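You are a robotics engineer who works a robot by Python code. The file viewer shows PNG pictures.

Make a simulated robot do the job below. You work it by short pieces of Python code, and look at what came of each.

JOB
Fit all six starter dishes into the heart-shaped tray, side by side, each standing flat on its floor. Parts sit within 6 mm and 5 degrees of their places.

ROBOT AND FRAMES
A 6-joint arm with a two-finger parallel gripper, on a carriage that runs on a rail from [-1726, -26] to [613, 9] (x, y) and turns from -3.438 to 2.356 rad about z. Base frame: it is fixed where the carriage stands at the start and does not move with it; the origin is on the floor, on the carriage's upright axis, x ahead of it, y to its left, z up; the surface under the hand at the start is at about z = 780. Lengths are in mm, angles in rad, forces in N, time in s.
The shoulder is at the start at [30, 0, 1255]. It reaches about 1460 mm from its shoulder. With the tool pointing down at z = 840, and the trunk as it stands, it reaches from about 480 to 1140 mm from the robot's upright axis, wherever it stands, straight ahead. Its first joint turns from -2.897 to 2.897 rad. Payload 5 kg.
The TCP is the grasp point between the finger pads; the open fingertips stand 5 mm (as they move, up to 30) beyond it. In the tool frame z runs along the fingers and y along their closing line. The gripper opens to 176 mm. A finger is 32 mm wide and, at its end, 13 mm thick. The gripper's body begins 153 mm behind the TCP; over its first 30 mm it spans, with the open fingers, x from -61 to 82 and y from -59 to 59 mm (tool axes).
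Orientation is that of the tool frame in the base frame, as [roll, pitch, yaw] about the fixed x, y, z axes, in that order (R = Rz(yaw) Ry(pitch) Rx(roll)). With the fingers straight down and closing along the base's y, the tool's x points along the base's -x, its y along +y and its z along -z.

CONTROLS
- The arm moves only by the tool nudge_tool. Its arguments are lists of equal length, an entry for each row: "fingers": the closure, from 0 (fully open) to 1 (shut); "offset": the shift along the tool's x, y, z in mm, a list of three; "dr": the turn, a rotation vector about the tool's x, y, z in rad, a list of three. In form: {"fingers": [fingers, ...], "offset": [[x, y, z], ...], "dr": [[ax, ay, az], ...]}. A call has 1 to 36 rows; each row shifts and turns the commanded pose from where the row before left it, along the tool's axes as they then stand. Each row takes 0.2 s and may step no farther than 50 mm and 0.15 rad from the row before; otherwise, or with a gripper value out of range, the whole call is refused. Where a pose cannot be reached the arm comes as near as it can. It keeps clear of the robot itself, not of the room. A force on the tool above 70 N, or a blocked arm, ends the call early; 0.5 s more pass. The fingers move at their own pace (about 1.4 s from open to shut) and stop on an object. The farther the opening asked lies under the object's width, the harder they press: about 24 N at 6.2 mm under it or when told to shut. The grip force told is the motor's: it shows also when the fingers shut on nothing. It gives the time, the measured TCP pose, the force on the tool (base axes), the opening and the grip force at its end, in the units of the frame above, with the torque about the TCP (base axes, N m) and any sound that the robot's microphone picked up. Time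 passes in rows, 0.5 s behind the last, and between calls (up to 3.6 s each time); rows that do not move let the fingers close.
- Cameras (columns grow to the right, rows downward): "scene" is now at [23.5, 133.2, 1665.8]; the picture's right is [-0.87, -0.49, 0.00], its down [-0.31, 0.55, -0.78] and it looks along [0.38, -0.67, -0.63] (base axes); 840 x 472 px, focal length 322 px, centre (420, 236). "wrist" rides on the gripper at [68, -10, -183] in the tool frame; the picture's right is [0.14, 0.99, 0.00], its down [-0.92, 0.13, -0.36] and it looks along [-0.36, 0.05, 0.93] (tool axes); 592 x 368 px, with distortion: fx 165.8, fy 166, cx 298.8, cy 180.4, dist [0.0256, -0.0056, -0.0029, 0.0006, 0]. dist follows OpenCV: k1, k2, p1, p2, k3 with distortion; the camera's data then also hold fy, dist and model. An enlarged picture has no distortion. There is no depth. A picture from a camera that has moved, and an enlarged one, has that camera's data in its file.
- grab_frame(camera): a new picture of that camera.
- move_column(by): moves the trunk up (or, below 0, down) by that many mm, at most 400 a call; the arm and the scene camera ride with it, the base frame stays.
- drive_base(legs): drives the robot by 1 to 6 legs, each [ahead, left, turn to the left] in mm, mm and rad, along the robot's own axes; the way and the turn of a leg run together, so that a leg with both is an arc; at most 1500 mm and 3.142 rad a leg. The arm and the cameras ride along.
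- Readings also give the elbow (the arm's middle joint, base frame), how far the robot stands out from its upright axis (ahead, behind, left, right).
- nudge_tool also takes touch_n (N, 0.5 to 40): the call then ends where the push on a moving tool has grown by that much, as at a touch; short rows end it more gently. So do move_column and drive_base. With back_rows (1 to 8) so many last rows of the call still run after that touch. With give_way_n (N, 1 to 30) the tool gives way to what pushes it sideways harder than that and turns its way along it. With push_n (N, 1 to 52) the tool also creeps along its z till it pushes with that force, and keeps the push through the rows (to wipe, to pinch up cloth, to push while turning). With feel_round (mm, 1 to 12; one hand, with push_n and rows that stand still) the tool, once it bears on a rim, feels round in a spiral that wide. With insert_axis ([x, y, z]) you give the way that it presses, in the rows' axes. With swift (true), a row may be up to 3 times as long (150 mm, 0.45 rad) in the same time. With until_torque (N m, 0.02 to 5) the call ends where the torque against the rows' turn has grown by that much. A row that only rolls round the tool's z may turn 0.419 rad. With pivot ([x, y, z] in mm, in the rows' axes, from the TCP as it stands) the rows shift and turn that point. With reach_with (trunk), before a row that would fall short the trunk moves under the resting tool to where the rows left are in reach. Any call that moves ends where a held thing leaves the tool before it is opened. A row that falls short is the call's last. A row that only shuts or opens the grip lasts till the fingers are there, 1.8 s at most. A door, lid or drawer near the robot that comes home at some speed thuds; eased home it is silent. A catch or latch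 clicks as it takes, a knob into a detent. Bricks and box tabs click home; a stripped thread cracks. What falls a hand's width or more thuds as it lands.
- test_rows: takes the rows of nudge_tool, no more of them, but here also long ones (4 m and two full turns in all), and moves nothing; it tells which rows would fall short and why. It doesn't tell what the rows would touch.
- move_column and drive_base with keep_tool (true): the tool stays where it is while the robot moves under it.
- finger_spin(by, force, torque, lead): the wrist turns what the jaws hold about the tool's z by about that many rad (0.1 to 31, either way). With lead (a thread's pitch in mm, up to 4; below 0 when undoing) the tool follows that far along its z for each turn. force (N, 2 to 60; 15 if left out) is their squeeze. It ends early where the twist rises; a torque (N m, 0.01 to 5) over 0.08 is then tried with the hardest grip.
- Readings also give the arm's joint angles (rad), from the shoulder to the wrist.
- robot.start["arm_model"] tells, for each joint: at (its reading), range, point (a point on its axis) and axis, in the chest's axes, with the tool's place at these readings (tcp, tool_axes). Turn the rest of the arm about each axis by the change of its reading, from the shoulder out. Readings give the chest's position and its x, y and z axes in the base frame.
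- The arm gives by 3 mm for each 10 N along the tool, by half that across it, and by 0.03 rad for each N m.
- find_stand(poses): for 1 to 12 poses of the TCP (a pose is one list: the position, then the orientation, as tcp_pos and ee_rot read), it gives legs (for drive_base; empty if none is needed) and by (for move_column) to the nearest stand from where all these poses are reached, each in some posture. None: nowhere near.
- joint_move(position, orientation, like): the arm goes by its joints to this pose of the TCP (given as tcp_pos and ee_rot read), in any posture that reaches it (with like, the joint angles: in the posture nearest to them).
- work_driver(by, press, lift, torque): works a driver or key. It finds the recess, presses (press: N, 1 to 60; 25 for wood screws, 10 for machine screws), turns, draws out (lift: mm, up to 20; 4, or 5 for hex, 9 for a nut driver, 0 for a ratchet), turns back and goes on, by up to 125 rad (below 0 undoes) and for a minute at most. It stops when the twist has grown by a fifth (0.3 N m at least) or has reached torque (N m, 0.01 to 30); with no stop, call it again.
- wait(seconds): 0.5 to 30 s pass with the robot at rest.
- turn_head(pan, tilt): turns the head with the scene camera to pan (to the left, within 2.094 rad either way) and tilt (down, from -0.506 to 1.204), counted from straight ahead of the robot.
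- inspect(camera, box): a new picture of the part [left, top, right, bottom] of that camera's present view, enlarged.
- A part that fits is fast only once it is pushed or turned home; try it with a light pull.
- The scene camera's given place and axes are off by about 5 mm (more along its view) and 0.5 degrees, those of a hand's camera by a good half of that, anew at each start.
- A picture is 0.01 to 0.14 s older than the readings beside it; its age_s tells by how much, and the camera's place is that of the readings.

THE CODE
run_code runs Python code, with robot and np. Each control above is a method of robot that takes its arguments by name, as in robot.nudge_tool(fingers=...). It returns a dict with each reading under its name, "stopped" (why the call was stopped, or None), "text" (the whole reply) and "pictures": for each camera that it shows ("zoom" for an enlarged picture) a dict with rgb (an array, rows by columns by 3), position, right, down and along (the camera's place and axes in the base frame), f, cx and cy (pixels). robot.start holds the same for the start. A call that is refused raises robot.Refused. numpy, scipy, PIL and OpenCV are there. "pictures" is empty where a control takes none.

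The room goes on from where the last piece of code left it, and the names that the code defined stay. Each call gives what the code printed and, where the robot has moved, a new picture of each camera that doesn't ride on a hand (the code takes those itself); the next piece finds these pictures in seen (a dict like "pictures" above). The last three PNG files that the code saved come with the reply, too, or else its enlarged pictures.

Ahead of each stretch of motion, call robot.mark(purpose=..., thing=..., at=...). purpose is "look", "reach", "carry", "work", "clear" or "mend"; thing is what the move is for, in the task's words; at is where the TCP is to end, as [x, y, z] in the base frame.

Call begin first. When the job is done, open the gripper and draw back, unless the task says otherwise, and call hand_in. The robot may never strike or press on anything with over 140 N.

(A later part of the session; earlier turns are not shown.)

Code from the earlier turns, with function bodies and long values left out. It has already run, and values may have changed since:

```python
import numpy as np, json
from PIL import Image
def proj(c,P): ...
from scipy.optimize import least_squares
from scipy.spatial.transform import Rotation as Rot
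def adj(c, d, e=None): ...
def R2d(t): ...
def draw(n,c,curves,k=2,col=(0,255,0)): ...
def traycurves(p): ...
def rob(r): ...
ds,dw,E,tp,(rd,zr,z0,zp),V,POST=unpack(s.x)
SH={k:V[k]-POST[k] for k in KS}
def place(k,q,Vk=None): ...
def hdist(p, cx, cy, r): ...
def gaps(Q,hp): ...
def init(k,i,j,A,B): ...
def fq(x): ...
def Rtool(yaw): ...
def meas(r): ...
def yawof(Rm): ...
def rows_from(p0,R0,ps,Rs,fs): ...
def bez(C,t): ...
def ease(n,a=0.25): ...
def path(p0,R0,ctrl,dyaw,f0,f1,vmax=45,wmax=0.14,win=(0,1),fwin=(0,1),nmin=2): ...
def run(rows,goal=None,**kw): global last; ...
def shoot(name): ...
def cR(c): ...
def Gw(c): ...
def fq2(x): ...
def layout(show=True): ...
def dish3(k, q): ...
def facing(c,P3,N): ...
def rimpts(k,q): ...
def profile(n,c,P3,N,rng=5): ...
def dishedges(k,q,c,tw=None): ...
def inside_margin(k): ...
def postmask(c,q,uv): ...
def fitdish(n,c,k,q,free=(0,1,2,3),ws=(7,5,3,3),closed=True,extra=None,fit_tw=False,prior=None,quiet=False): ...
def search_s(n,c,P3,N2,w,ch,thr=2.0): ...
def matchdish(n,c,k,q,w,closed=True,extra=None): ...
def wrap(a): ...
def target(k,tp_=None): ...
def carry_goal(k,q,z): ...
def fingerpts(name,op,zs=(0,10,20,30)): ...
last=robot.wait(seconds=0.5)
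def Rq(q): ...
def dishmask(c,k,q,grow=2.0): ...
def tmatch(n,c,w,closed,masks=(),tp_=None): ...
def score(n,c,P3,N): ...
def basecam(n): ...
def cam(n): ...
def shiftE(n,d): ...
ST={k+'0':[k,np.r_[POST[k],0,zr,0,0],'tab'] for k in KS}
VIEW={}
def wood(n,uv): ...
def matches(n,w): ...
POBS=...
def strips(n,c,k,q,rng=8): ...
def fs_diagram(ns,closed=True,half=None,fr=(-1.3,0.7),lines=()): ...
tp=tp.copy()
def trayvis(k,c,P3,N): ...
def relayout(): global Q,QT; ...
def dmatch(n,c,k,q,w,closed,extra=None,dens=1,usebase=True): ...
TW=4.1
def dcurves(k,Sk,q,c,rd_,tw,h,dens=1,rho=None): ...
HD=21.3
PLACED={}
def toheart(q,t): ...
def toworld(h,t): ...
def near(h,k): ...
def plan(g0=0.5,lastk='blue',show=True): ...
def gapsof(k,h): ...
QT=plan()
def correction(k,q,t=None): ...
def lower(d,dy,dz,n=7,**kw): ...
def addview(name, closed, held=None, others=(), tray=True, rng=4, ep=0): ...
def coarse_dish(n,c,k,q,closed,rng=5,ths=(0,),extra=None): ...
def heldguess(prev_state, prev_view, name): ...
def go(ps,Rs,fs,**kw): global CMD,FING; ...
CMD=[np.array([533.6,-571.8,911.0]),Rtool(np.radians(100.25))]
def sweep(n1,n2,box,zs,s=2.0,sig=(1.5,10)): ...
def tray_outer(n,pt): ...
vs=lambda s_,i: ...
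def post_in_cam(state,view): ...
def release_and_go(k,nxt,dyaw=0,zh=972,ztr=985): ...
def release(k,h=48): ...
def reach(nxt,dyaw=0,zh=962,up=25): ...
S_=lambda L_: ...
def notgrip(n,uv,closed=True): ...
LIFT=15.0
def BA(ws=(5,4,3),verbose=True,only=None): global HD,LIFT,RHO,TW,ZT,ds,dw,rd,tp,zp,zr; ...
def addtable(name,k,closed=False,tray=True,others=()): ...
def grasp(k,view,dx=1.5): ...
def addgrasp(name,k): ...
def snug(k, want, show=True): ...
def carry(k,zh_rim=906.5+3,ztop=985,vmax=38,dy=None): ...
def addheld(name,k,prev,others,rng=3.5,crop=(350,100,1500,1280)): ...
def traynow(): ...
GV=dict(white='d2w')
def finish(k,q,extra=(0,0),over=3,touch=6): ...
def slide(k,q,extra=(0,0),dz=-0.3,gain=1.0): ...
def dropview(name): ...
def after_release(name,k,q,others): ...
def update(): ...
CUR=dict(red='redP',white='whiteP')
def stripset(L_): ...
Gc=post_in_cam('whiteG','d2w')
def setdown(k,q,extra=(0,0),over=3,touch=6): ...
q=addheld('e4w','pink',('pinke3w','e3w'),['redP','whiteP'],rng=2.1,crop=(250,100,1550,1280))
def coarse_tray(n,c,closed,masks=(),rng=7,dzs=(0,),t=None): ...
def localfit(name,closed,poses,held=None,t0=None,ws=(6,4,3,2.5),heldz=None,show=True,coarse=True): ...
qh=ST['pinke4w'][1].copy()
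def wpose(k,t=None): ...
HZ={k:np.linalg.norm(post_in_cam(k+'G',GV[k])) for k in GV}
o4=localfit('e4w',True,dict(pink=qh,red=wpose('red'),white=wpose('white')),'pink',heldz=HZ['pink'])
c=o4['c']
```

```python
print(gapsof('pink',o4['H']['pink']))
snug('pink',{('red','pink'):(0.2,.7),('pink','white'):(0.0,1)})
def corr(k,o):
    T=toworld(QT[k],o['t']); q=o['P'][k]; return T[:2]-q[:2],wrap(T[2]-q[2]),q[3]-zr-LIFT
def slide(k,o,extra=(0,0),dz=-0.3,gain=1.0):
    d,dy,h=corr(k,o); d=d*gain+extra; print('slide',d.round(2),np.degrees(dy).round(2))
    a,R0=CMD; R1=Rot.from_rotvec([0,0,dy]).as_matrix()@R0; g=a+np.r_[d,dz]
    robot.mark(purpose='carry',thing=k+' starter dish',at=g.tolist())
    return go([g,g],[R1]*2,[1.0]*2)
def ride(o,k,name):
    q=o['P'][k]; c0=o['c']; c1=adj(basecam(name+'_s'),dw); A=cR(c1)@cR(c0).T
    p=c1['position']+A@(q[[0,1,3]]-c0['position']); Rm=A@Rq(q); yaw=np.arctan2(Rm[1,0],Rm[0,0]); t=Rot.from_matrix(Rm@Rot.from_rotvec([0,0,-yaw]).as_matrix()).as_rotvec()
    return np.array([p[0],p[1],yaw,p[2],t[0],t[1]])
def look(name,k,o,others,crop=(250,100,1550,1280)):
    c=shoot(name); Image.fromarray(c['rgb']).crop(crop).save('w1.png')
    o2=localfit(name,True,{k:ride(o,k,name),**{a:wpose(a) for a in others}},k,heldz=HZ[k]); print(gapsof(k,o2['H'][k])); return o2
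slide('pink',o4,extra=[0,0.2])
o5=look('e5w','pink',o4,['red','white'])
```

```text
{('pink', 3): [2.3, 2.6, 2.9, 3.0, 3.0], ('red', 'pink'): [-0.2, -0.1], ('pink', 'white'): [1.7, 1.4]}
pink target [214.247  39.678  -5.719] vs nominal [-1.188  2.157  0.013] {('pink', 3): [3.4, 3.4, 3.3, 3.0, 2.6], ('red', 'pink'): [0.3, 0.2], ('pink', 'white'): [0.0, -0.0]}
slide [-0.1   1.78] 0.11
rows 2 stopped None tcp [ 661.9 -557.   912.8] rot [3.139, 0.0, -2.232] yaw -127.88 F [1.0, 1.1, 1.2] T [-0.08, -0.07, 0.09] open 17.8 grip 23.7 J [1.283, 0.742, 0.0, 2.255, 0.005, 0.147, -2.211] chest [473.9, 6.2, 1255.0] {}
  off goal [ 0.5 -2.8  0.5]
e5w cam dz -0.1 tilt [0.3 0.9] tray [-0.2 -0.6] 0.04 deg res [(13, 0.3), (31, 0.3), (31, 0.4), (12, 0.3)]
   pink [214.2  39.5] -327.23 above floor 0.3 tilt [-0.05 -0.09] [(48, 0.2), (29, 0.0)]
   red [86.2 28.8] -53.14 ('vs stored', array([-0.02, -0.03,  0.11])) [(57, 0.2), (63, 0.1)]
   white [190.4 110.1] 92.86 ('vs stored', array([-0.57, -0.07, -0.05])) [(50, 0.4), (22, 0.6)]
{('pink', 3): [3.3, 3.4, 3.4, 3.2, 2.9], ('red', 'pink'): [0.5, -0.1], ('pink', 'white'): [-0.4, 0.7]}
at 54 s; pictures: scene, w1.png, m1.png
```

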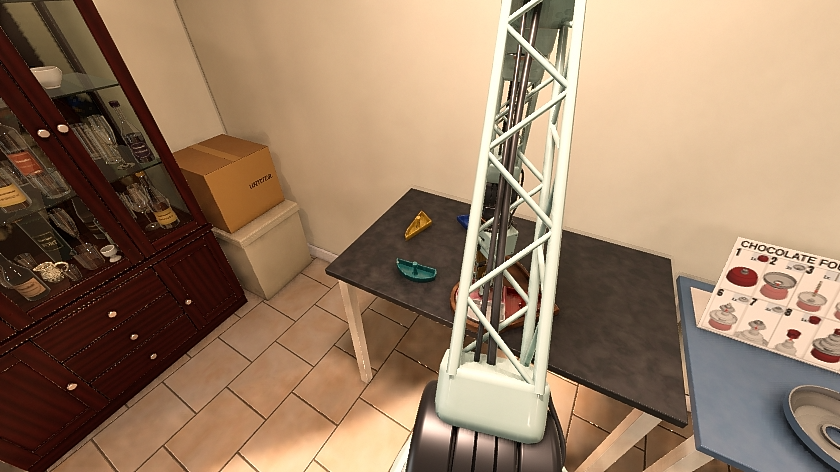

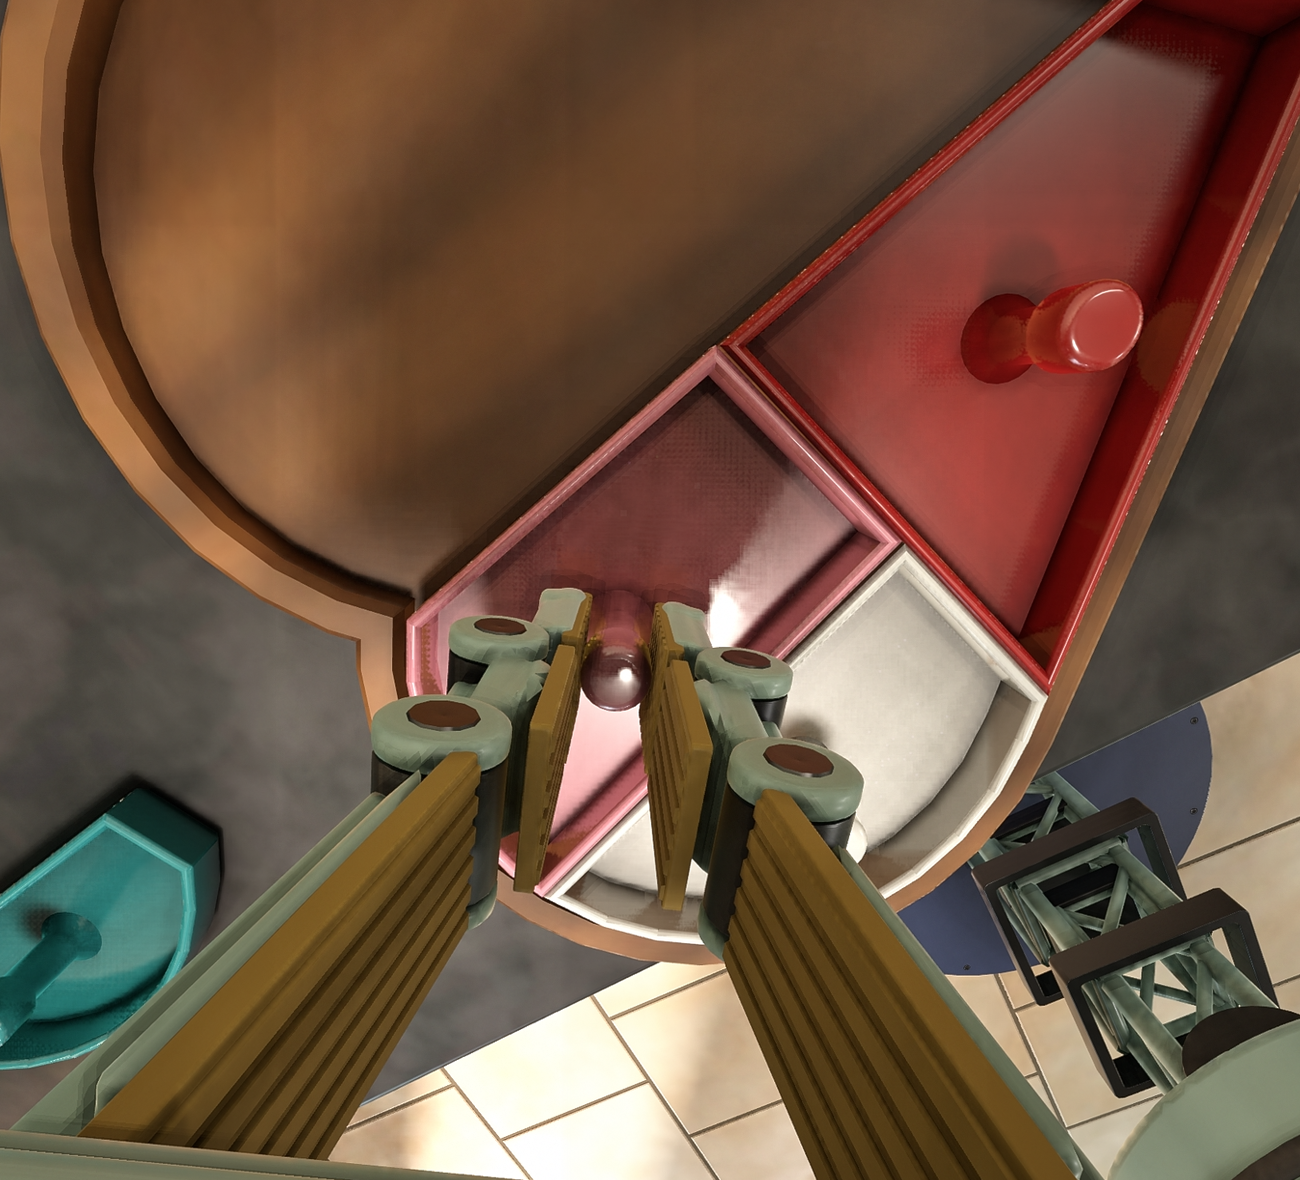

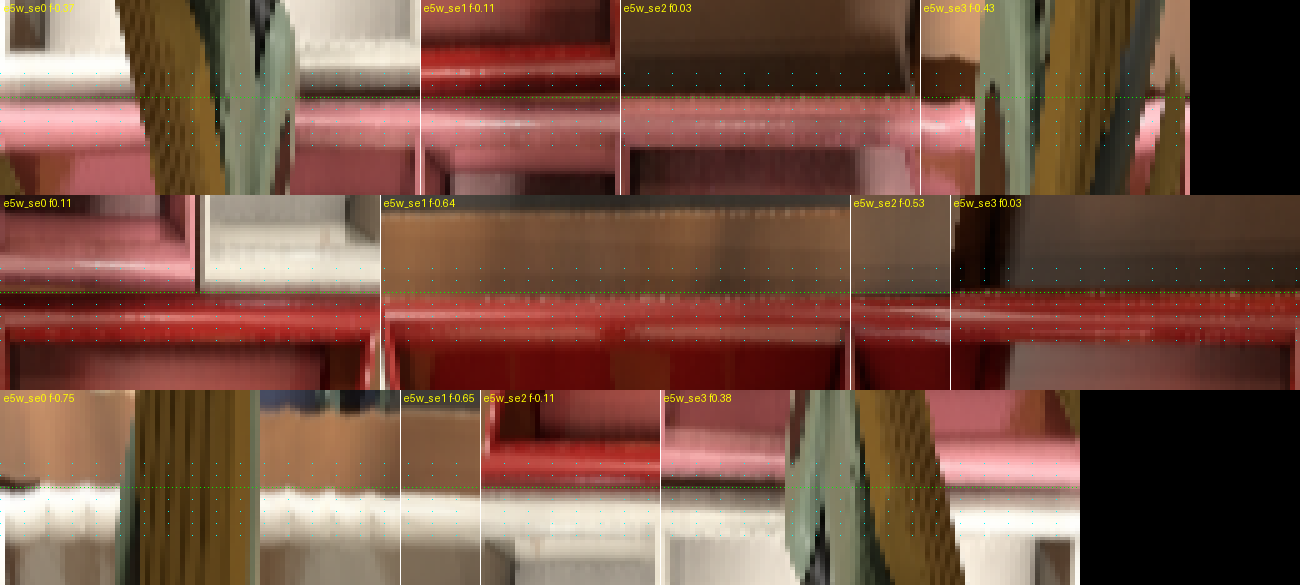

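```python
def after_release(name,k,others):
    c=shoot(name); Image.fromarray(c['rgb']).crop((250,100,1550,1280)).save('w1.png')
    o=localfit(name,False,{a:wpose(a) for a in [k]+others},show=True)
    n=name+'_s'; E[name]=np.zeros(6); shiftE(n,[*(tp[:2]+R2d(tp[2])@[180,0]-o['t'][:2]-R2d(o['t'][2])@[180,0]),0])
    ST[k+'P']=[k,np.r_[toworld(o['H'][k],tp),zr+LIFT,0,0],'in']; CUR[k]=k+'P'
    VIEW[n]=dict(closed=False,st=[CUR[a] for a in [k]+others],tray=True,held=None); return o
PLACED['pink']=o5['H']['pink']
release('pink'); o=after_release('e6w','pink',['red','white']); VIEW['e6w_s']['st'].append('teal0')
reach('yellow'); c=shoot('f1w'); Image.fromarray(c['rgb']).crop((400,250,1400,1100)).save('w2.png')
addtable('f1w','yellow',tray=False)
BA(ws=(5,4,3,2.5),only=['e6w','f1w']); update(); relayout()
stripset([('e6w','pinkP'),('e6w','teal0'),('f1w','yellow0')])
```

```text
rows 5 stopped None tcp [ 663.7 -553.8  960.3] rot [3.141, 0.0, -2.232] yaw -127.88 F [-0.1, 1.1, 0.4] T [-0.02, 0.0, -0.01] open 35.7 grip 0.1 J [1.281, 0.66, 0.0, 2.255, 0.002, 0.229, -2.208] chest [473.8, 6.3, 1255.0] {}
  off goal [ 2.3  0.4 -0. ]
e6w cam dz 0.1 tilt [-0.2 -0.7] tray [-0.3  1.4] -0.09 deg res [(50, 0.2), (53, 0.2), (74, 0.0)]
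   pink [214.4  39.5] -327.22 ('vs stored', array([0.12, 0.06, 0.01])) [(49, 0.2), (28, 0.0)]
   red [86.3 28.7] -53.15 ('vs stored', array([ 0.11, -0.19,  0.1 ])) [(57, 0.0), (69, 0.3)]
   white [191.1 109.9] 92.71 ('vs stored', array([ 0.09, -0.29, -0.19])) [(45, 0.5), (27, 0.6)]
rows 12 stopped None tcp [1020.3 -792.4  962.8] rot [3.141, -0.002, -2.237] yaw -128.17 F [0.2, 0.6, -0.8] T [0.01, -0.03, 0.06] open 42.5 grip 0.0 J [0.981, 0.991, 0.0, 1.302, -0.003, 0.85, -1.899] chest [474.0, 6.1, 1255.0] {}
  off goal [-0.4 -2.5  0.8]
shift [-1.5  0. ]
dw [2.8601 2.156  0.5929 0.0036 0.004  0.0016] 
tp [ 449.619 -606.042    0.049  195.904   64.988   92.442   13.323  858.136  870.248  874.306    2.381    1.862] 
g [ 91.13   4.09  19.08 847.47  47.72   0.38  15.4 ] {}
e6w [-0.2 -0.6 -0.4] [-0.2 -1.1 -1.3] | f1w [-0.4  0.4  0.2] [-0.3 -0.2 -0.1] | 
e6w_s tray [('cham', 50, 0.0, 0.3), ('itop', 48, 0.0, 0.3), ('sh', 75, -0.2, 0.3)]
e6w_s pinkP [('out', 79, 0.2, 0.3), ('inn', 29, -0.2, 0.2)]
e6w_s redP [('out', 57, -0.1, 0.1), ('inn', 69, 0.0, 0.2)]
e6w_s whiteP [('out', 44, 0.2, 0.5), ('inn', 27, -0.5, 0.8)]
e6w_s teal0 [('out', 54, 0.6, 0.6), ('inn', 50, -0.6, 0.6), ('base', 9, -0.0, 0.2)]
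f1w_s yellow0 [('out', 55, -0.0, 0.0), ('inn', 23, 0.0, 0.2)]
teal0 [ 900.3 -550.8] 0.0 866.6 [0. 0.] | yellow0 [1020.  -789.7] 0.0 866.6 [0. 0.] | redP [ 534.3 -573. ] -50.4 882.0 [0. 0.] | whiteP [ 634.9 -486.7] 95.62 882.0 [0. 0.] | pinkP [ 661.6 -555.8] 35.59 882.0 [0. 0.] | 

gaps [1.2436 1.1033]
{('red', 1): [1.1, 1.1, 1.0, 0.9, 0.8], ('red', 2): [1.5, 1.4, 1.4, 1.4, 1.4], ('blue', 1): [1.6, 1.6, 1.6, 1.6, 1.6], ('teal', 0): [1.5, 1.1, 0.8, 0.6, 0.6], ('white', 0): [1.8, 1.9, 1.9, 1.8, 1.6], ('white', 1): [1.5, 1.4, 1.3, 1.2, 1.1], ('pink', 3): [0.6, 0.7, 1.0, 1.2, 1.5], ('yellow', 2): [0.5, 0.6, 0.6, 0.7, 0.8], ('yellow', 3): [0.8, 1.2, 1.5, 1.9, 2.3], ('red', 'yellow'): [1.4, 0.9], ('red', 'blue'): [0.2, 1.2], ('red', 'pink'): [0.5, 1.1], ('red', 'white'): [1.2, 1.5], ('pink', 'white'): [1.7, 1.6], ('pink', 'blue'): [0.9, 2.5], ('pink', 'teal'): [1.1, 1.5], ('yellow', 'blue'): [1.6, -0.4], ('blue', 'teal'): [0.9, 0.4]}
at 59 s; pictures: scene, w1.png, w2.png, m1.png
```

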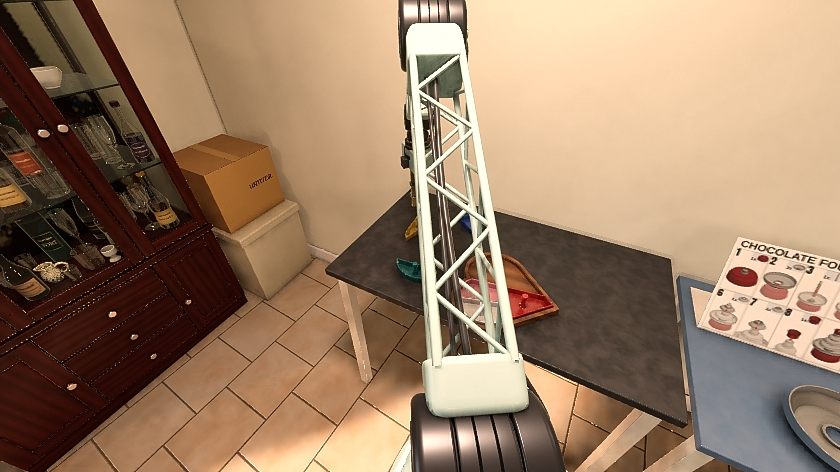

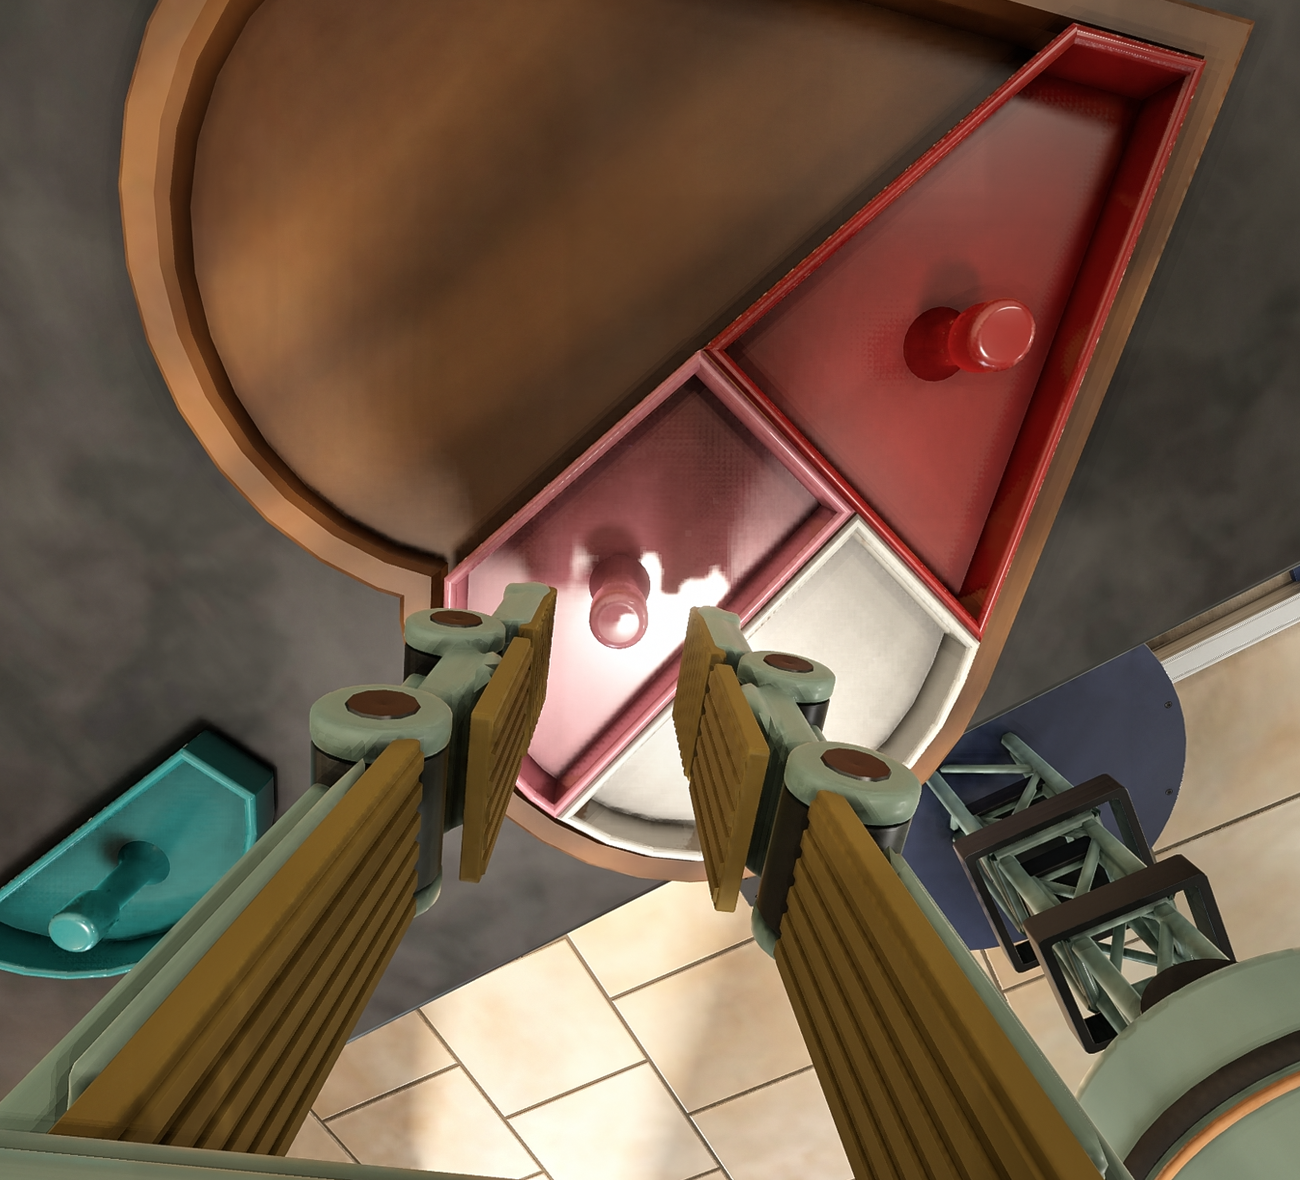

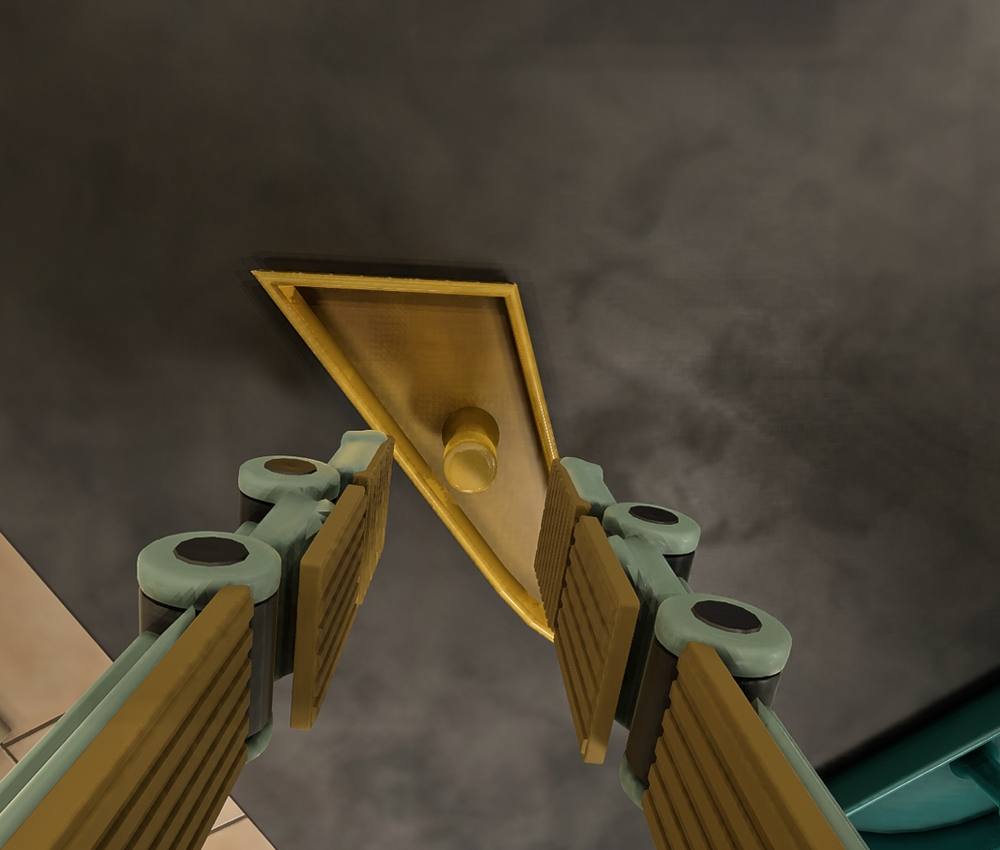

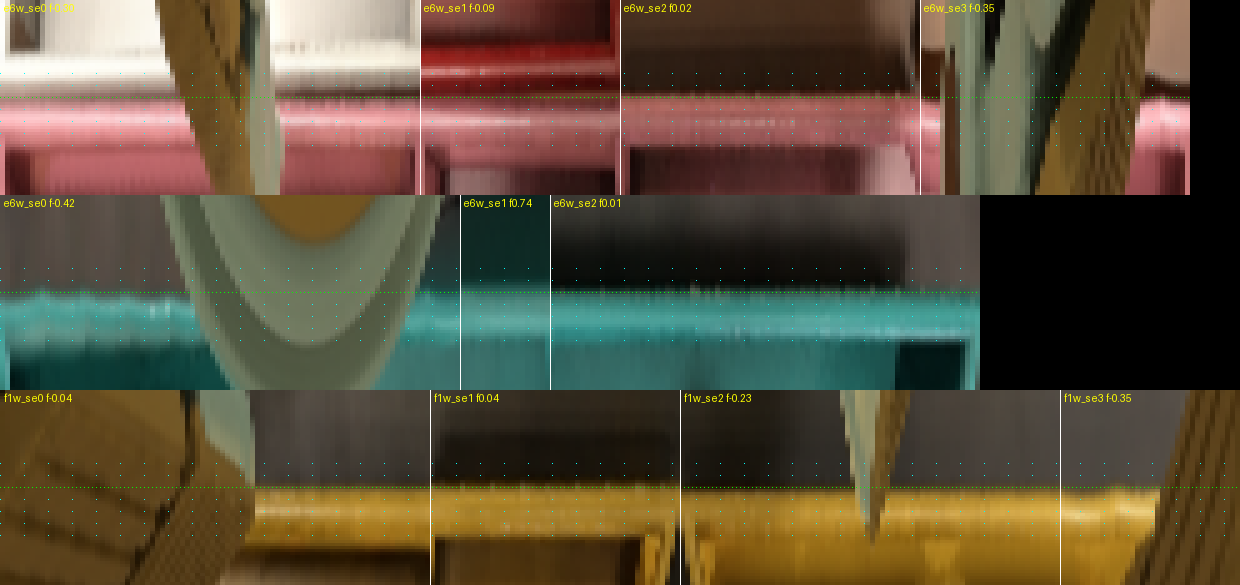

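```python
POBS['f1w_s']=dict(Yp=(869.5,717))
grasp('yellow','f1w',dx=-1.0); addgrasp('f2w','yellow'); GV['yellow']='f2w'; BA(ws=(3.5,2.5),only=['f2w']); print(post_in_cam('yellowG','f2w'),Gc)
update(); HZ['yellow']=np.linalg.norm(post_in_cam('yellowG','f2w'))
snug('yellow',{('yellow',2):(1.0,1),('yellow',3):(1.2,.3),('red','yellow'):(1.6,.6)})
ps,Rs,fs,goal=carry('yellow',zh_rim=912,ztop=980)
print(robot.test_rows(**rows_from(*CMD,ps,Rs,fs))['text'])
```

```text
move [ -0.4   2.7 -68.2] goal [1020.3 -787.2  893.8]
rows 7 stopped None tcp [1019.1 -786.9  894.1] rot [3.141, -0.002, -2.237] yaw -128.17 F [-0.3, 0.2, 1.4] T [0.01, -0.01, -0.03] open 17.8 grip 23.1 J [0.981, 1.059, 0.0, 1.314, -0.003, 0.768, -1.897] chest [473.9, 6.2, 1255.0] {'mean force': [0.6, 0.14, 0.56]}
  off goal [-1.2  0.3  0.3]
held shift [-2.  2.  0.  0.  0.  0.]
dw [2.868  2.1545 0.5975 0.0036 0.004  0.0016] 
tp [ 449.626 -606.039    0.049  195.904   64.987   92.441   13.323  858.145  870.257  874.315    2.381    1.862] 
g [ 91.13   4.09  19.08 847.49  47.66   0.38  15.4 ] {}
f2w [-0.  -0.2  0.4] [0.1 0.  0. ] | 
f2w_s yellowG [('out', 40, -0.0, 0.0), ('inn', 23, 0.0, 0.2)]
yellowG [1018.6 -788.2] -0.13 866.6 [0. 0.] | 
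[ -3.6639 -14.1692 219.71  ] [ -3.8144 -15.6386 220.4788]
yellow target [110.873 -73.873  -2.446] vs nominal [-0.679  0.329 -0.003] {('yellow', 2): [1.1, 1.0, 1.0, 1.0, 1.0], ('yellow', 3): [1.0, 1.4, 1.7, 2.1, 2.5], ('red', 'yellow'): [1.7, 1.7]}
[ 563.4 -676.2  939.2] -137.2 [[1020.0, -787.0, 897.0], [1020.0, -787.0, 904.0], [1020.0, -787.0, 909.0], [1019.0, -787.0, 917.0], [1015.0, -786.0, 929.0], [1004.0, -783.0, 942.0], [988.0, -779.0, 953.0], [966.0, -774.0, 962.0], [943.0, -768.0, 968.0], [919.0, -763.0, 973.0], [895.0, -757.0, 976.0], [871.0, -751.0, 979.0], [847.0, -745.0, 981.0], [822.0, -739.0, 982.0], [798.0, -733.0, 983.0], [774.0, -727.0, 984.0], [750.0, -721.0, 985.0], [726.0, -716.0, 985.0], [701.0, -710.0, 984.0], [677.0, -704.0, 984.0], [653.0, -698.0, 982.0], [629.0, -692.0, 980.0], [606.0, -686.0, 976.0], [587.0, -682.0, 971.0], [573.0, -678.0, 963.0], [565.0, -677.0, 953.0], [564.0, -676.0, 944.0], [563.0, -676.0, 939.0], [563.0, -676.0, 939.0]]
least clearance 7.4
every row is in reach
at 62 s; pictures: scene, w1.png
```

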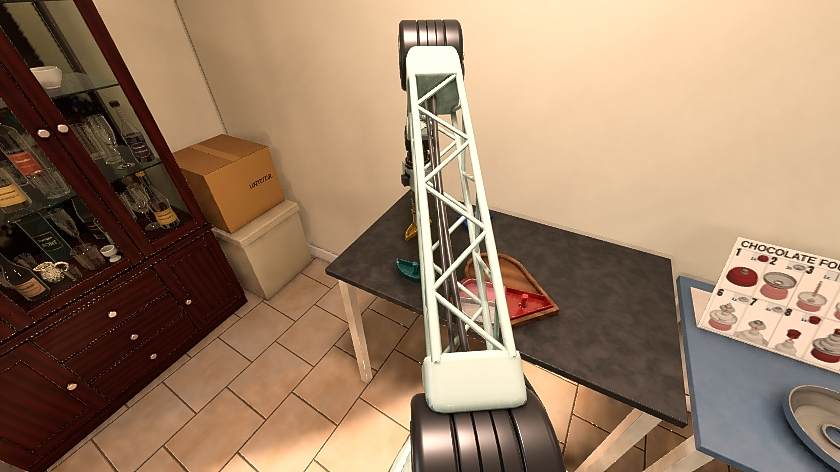

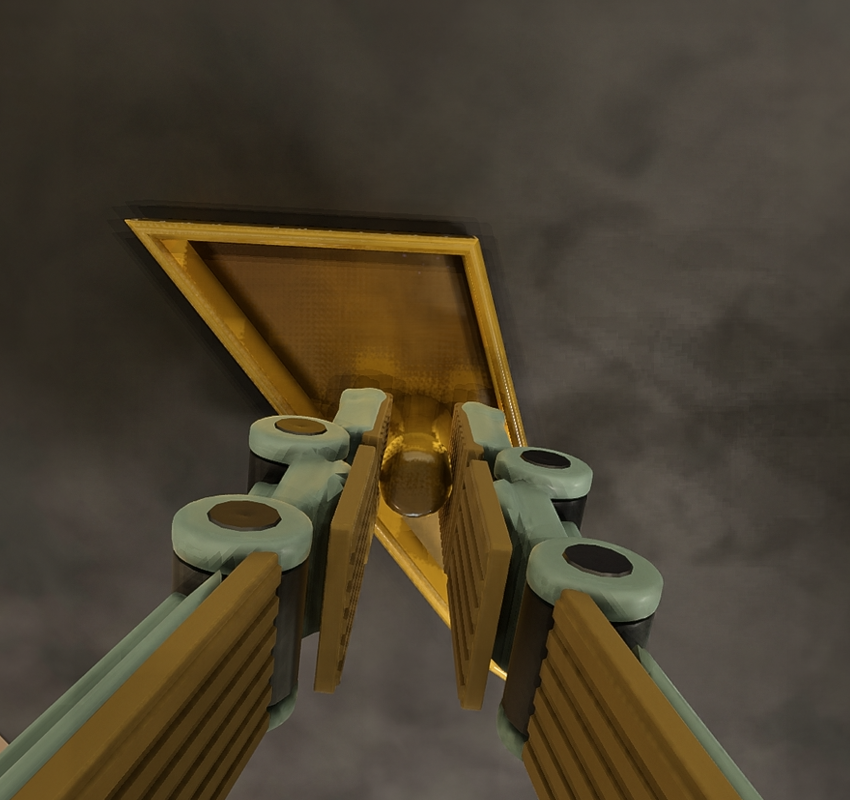

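```python
robot.mark(purpose='carry',thing='yellow starter dish',at=goal.tolist())
go(ps,Rs,fs)
def og(k): return dict(P={k:ST[k+'G'][1]},c=cam(GV[k]+'_s'))
if last['stopped'] is None: o=look('f3w','yellow',og('yellow'),['red','pink','white'],crop=(300,0,1760,1280))
```

```text
rows 29 stopped None tcp [ 562.6 -676.1  938.3] rot [-3.14, -0.002, 1.65] yaw 94.54 F [-0.3, -0.3, -1.5] T [0.0, 0.0, 0.0] open 17.8 grip 23.5 J [1.468, 0.757, 0.0, 2.026, -0.007, 0.36, 0.016] chest [473.8, 6.1, 1255.0] {}
  off goal [-0.8  0.1 -0.9]
f3w cam dz 0.4 tilt [-1.3  2.5] tray [-1.4 -0.2] -0.07 deg res [(22, 0.3), (26, 0.3), (37, 0.3), (40, 0.0)]
   yellow [110.8 -74.9] -140.25 above floor 29.5 tilt [-0.03 -0.  ] [(40, 0.0), (23, 0.2)]
   red [86.4 28.7] -53.05 ('vs stored', array([ 0.17, -0.1 ,  0.18])) [(114, 0.3)]
   pink [214.2  39.6] -327.21 ('vs stored', array([ 0.01, -0.06,  0.03])) [(99, 0.4), (16, 0.3)]
   white [191.4 107.7] 92.83 ('vs stored', array([ 0.39, -2.34,  0.04])) [(5, 0.6), (49, 0.5)]
{('yellow', 2): [0.4, 0.4, 0.3, 0.2, 0.1], ('yellow', 3): [0.2, 0.4, 0.7, 1.0, 1.4], ('red', 'yellow'): [2.6, 2.7]}
at 68 s; pictures: scene, w1.png, m1.png
```

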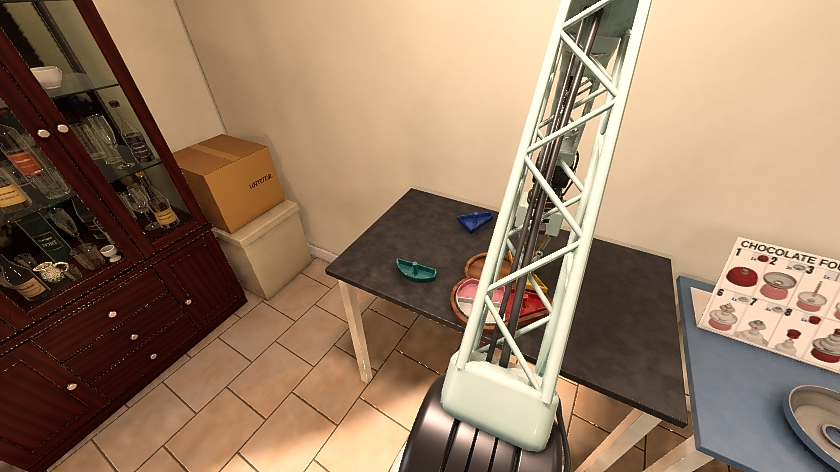

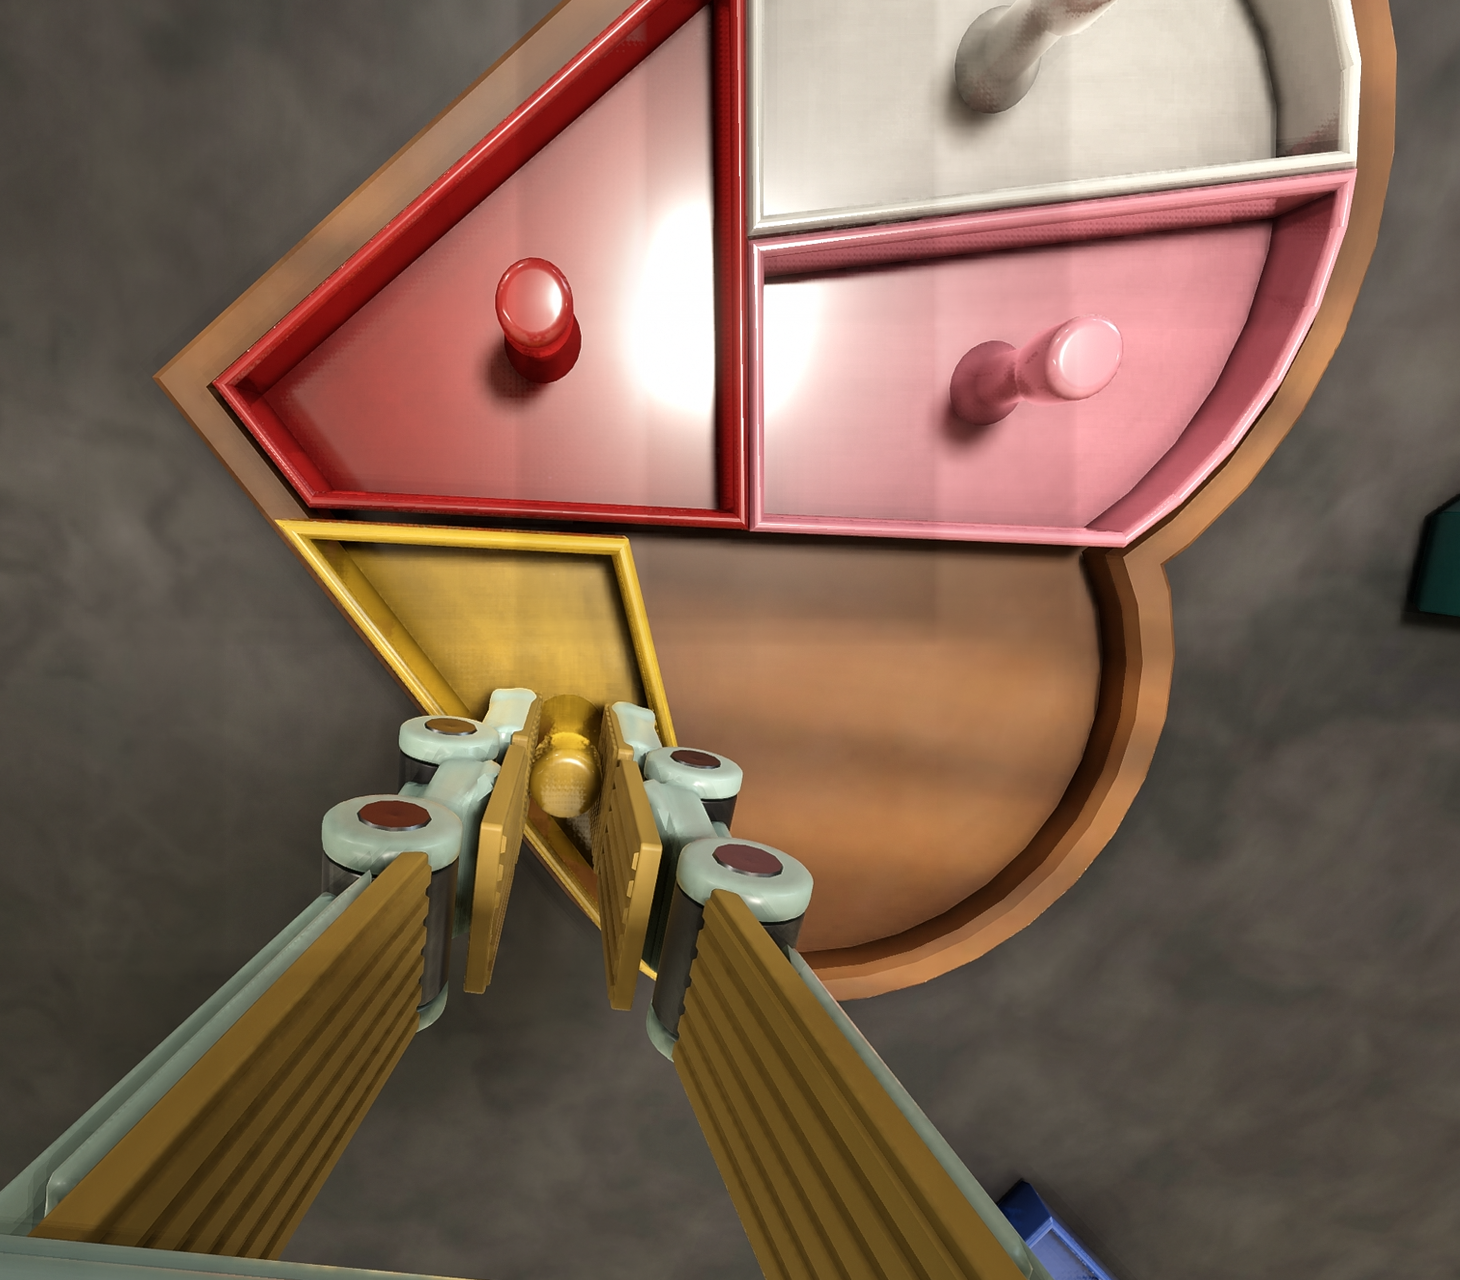

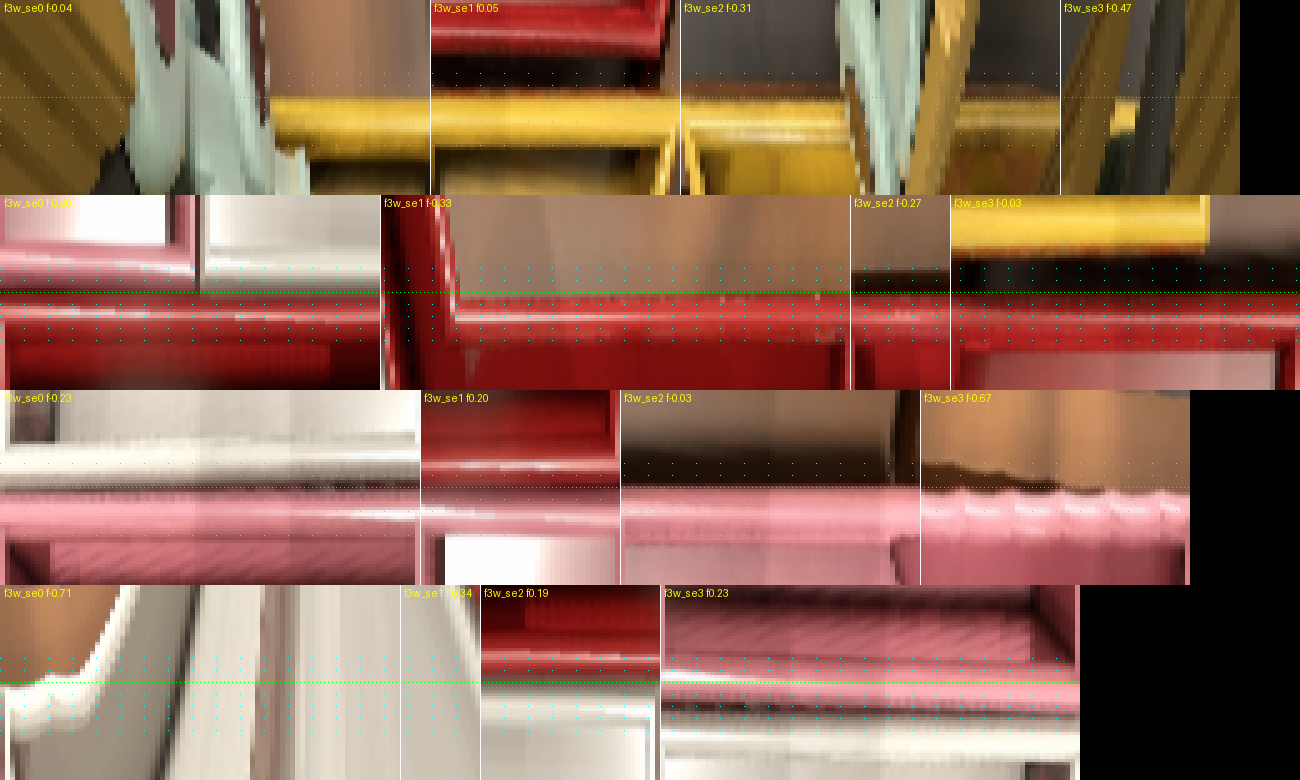

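```python
snug('yellow',{('yellow',2):(0.8,1),('yellow',3):(1.2,.2),('red','yellow'):(1.1,.8)})
def setdown(k,o,extra=(0,0),over=3,touch=6):
    d,dy,h=corr(k,o); d=d+extra; print('corr',d.round(2),np.degrees(dy).round(2),'down',h.round(1))
    a,R0=CMD; zs=[0.5,2,4.5]+list(np.arange(8,h-3,3.5))+list(np.arange(h-2,h+over+.1,1.2)); R1=Rot.from_rotvec([0,0,dy]).as_matrix()@R0
    ps=[a+np.r_[d,-z] for z in zs]
    robot.mark(purpose='carry',thing=k+' starter dish',at=(a+np.r_[d,-h]).tolist())
    return go(ps,[R1]*len(ps),[1.0]*len(ps),touch_n=touch)
setdown('yellow',o)
o=look('f4w','yellow',o,['red','pink'],crop=(300,0,1760,1280))
```

```text
yellow target [110.114 -73.394  -2.446] vs nominal [-1.438  0.808 -0.003] {('yellow', 2): [0.8, 0.8, 0.8, 0.8, 0.8], ('yellow', 3): [0.8, 1.3, 1.8, 2.3, 2.8], ('red', 'yellow'): [1.1, 1.1]}
corr [-0.81  1.47] 0.1 down 29.5
rows 14 stopped None tcp [ 562.6 -676.2  910.1] rot [-3.141, -0.001, 1.651] yaw 94.60 F [-0.4, 0.5, 3.8] T [0.04, -0.15, 0.04] open 17.8 grip 23.6 J [1.47, 0.799, 0.0, 2.028, 0.0, 0.316, 0.009] chest [473.8, 6.3, 1255.0] {}
  off goal [-0.  -1.4  3.1]
f4w cam dz -0.2 tilt [-1.   0.5] tray [-0.5  0.3] -0.05 deg res [(24, 0.3), (26, 0.3), (33, 0.3), (37, 0.0)]
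   yellow [110.5 -74.3] -140.27 above floor 0.3 tilt [-0.03  0.03] [(40, 0.0), (23, 0.2)]
   red [86.4 28.7] -53.1 ('vs stored', array([ 0.19, -0.15,  0.13])) [(105, 0.2)]
   pink [214.2  39.5] -327.22 ('vs stored', array([ 0.06, -0.14,  0.02])) [(87, 0.5), (16, 0.2)]
{('yellow', 2): [0.7, 0.6, 0.5, 0.4, 0.3], ('yellow', 3): [0.3, 0.7, 1.0, 1.4, 1.9], ('red', 'yellow'): [1.9, 2.1]}
at 71 s; pictures: scene, w1.png, m1.png
```

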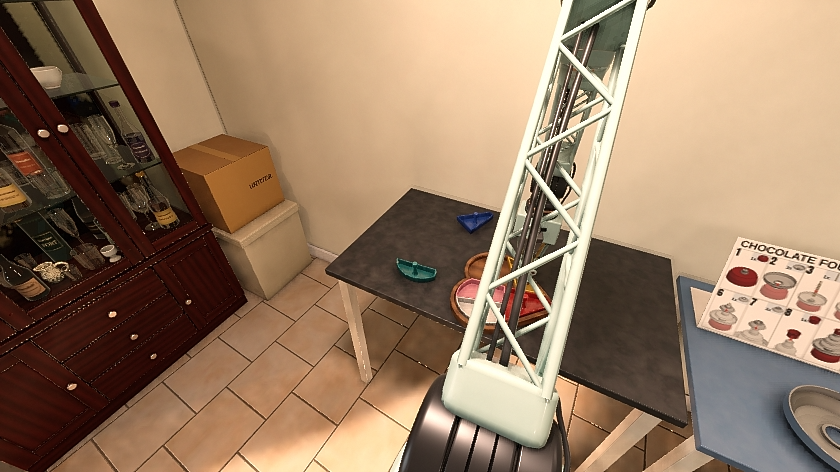

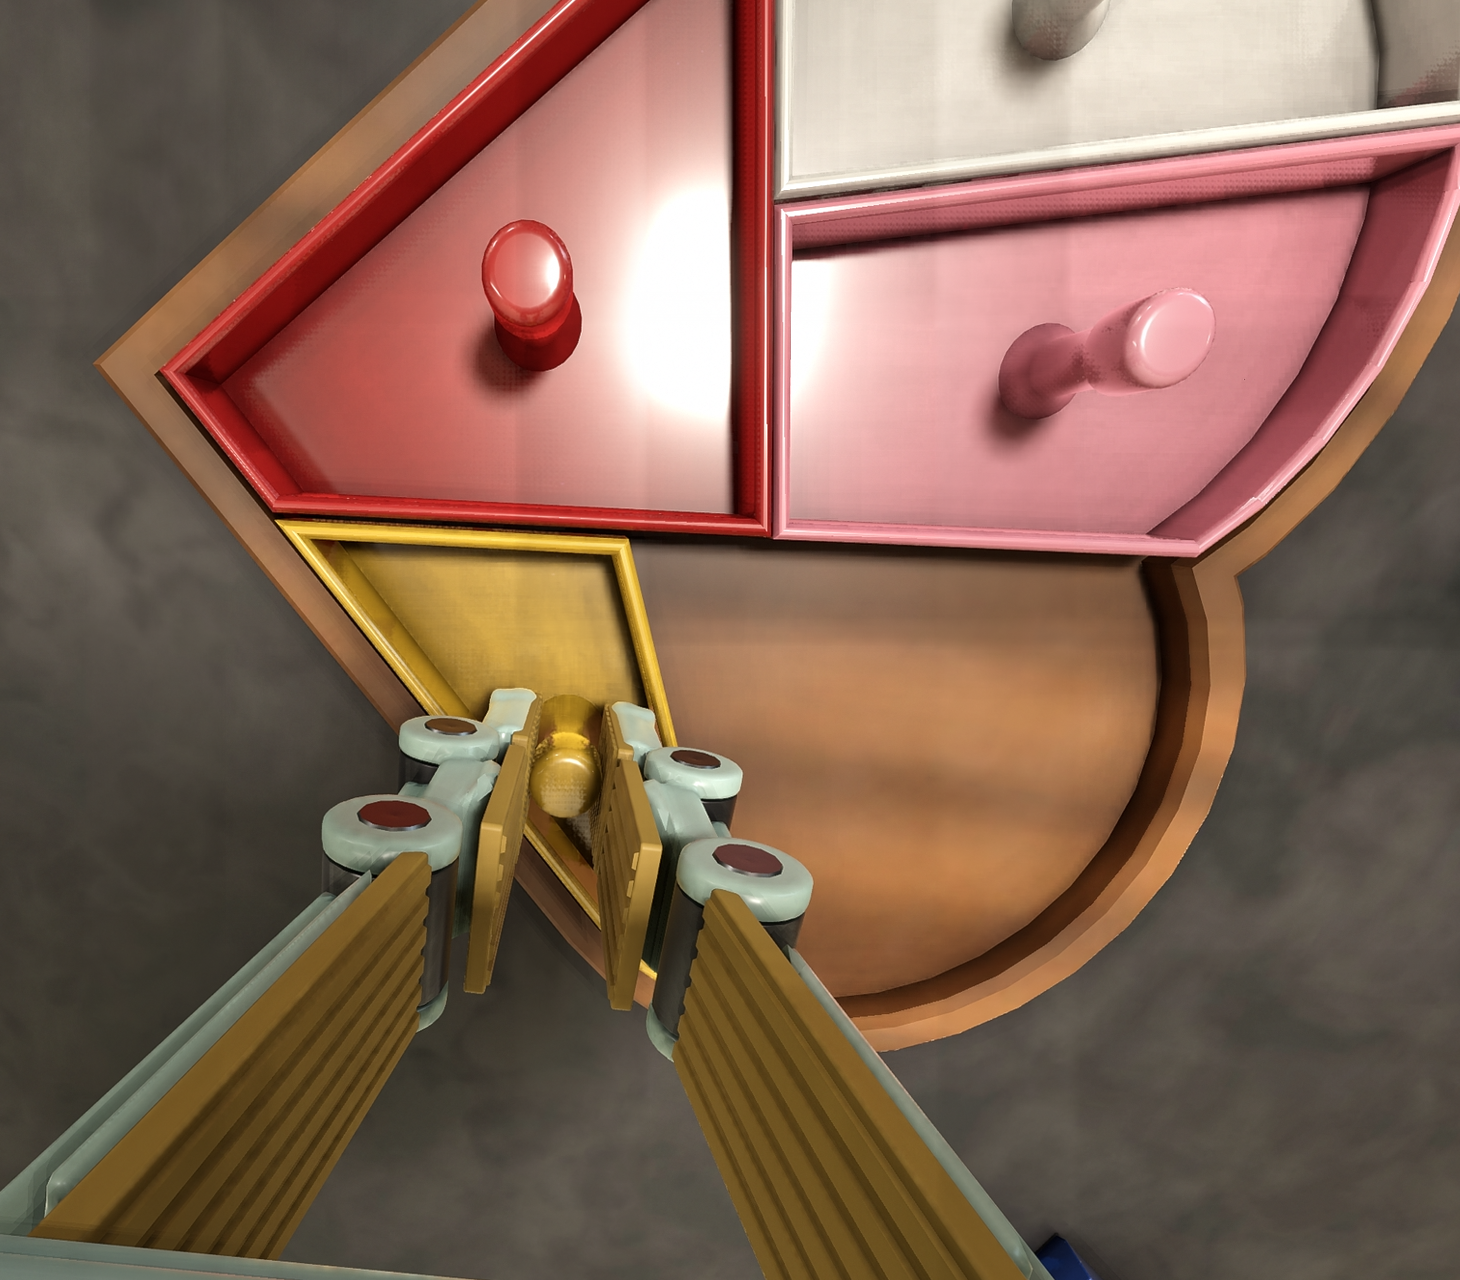

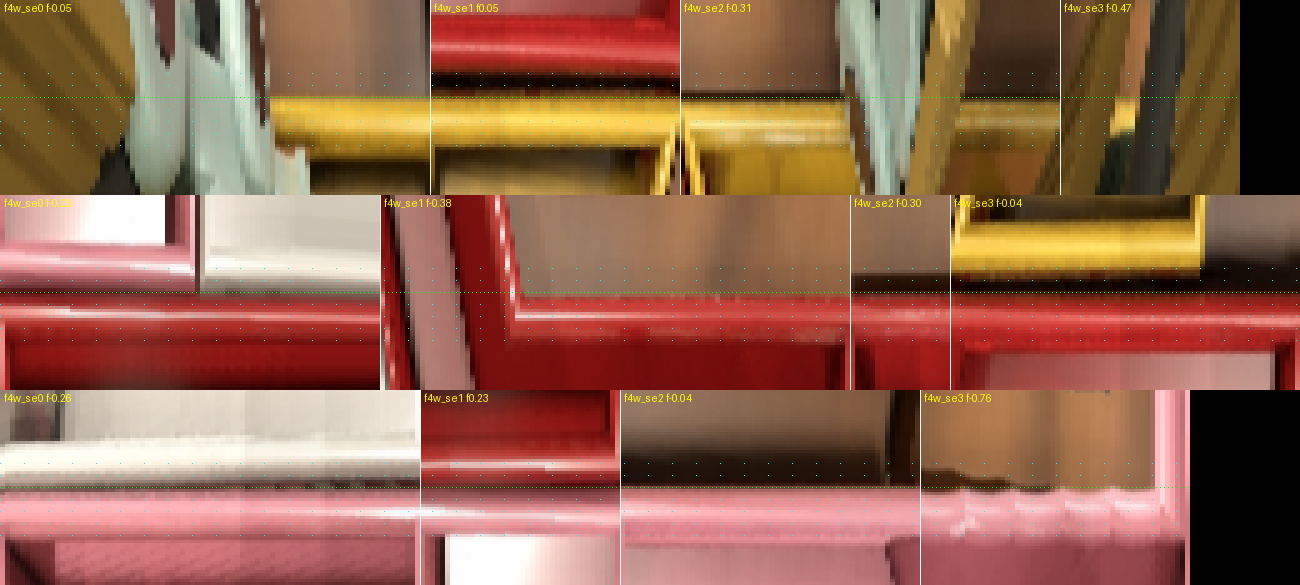

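```python
snug('yellow',{('yellow',2):(0.1,1),('red','yellow'):(0.3,.8)})
slide('yellow',o,dz=1.8)
o=look('f5w','yellow',o,['red','pink'],crop=(300,0,1760,1280))
```

```text
yellow target [108.489 -72.762  -2.446] vs nominal [-3.063  1.44  -0.002] {('yellow', 2): [0.1, 0.1, 0.1, 0.1, 0.1], ('yellow', 3): [0.1, 0.8, 1.5, 2.2, 3.1], ('red', 'yellow'): [0.3, 0.3]}
slide [-2.09  1.44] 0.13
rows 2 stopped None tcp [ 561.  -674.8  908.9] rot [-3.141, -0.002, 1.658] yaw 95.00 F [1.5, -0.1, -0.2] T [-0.03, -0.06, -0.04] open 17.8 grip 23.9 J [1.473, 0.798, 0.0, 2.032, -0.002, 0.312, -0.003] chest [473.9, 6.2, 1254.9] {}
  off goal [ 0.5 -1.5  0.1]
f5w cam dz 0.6 tilt [-1.   0.9] tray [-0.7 -0.1] -0.11 deg res [(23, 0.2), (26, 0.3), (33, 0.3), (37, 0.0)]
   yellow [108.4 -72.7] -140.02 above floor 0.3 tilt [-0.07 -0.03] [(40, 0.0), (23, 0.0)]
   red [86.3 28.7] -53.07 ('vs stored', array([ 0.13, -0.14,  0.16])) [(82, 0.2)]
   pink [214.1  39.7] -327.18 ('vs stored', array([-0.07,  0.01,  0.06])) [(85, 0.4), (16, 0.2)]
{('yellow', 2): [-0.1, -0.1, -0.0, 0.1, 0.1], ('yellow', 3): [0.2, 0.9, 1.6, 2.4, 3.3], ('red', 'yellow'): [0.4, 0.2]}
at 71 s; pictures: scene, w1.png, m1.png
```

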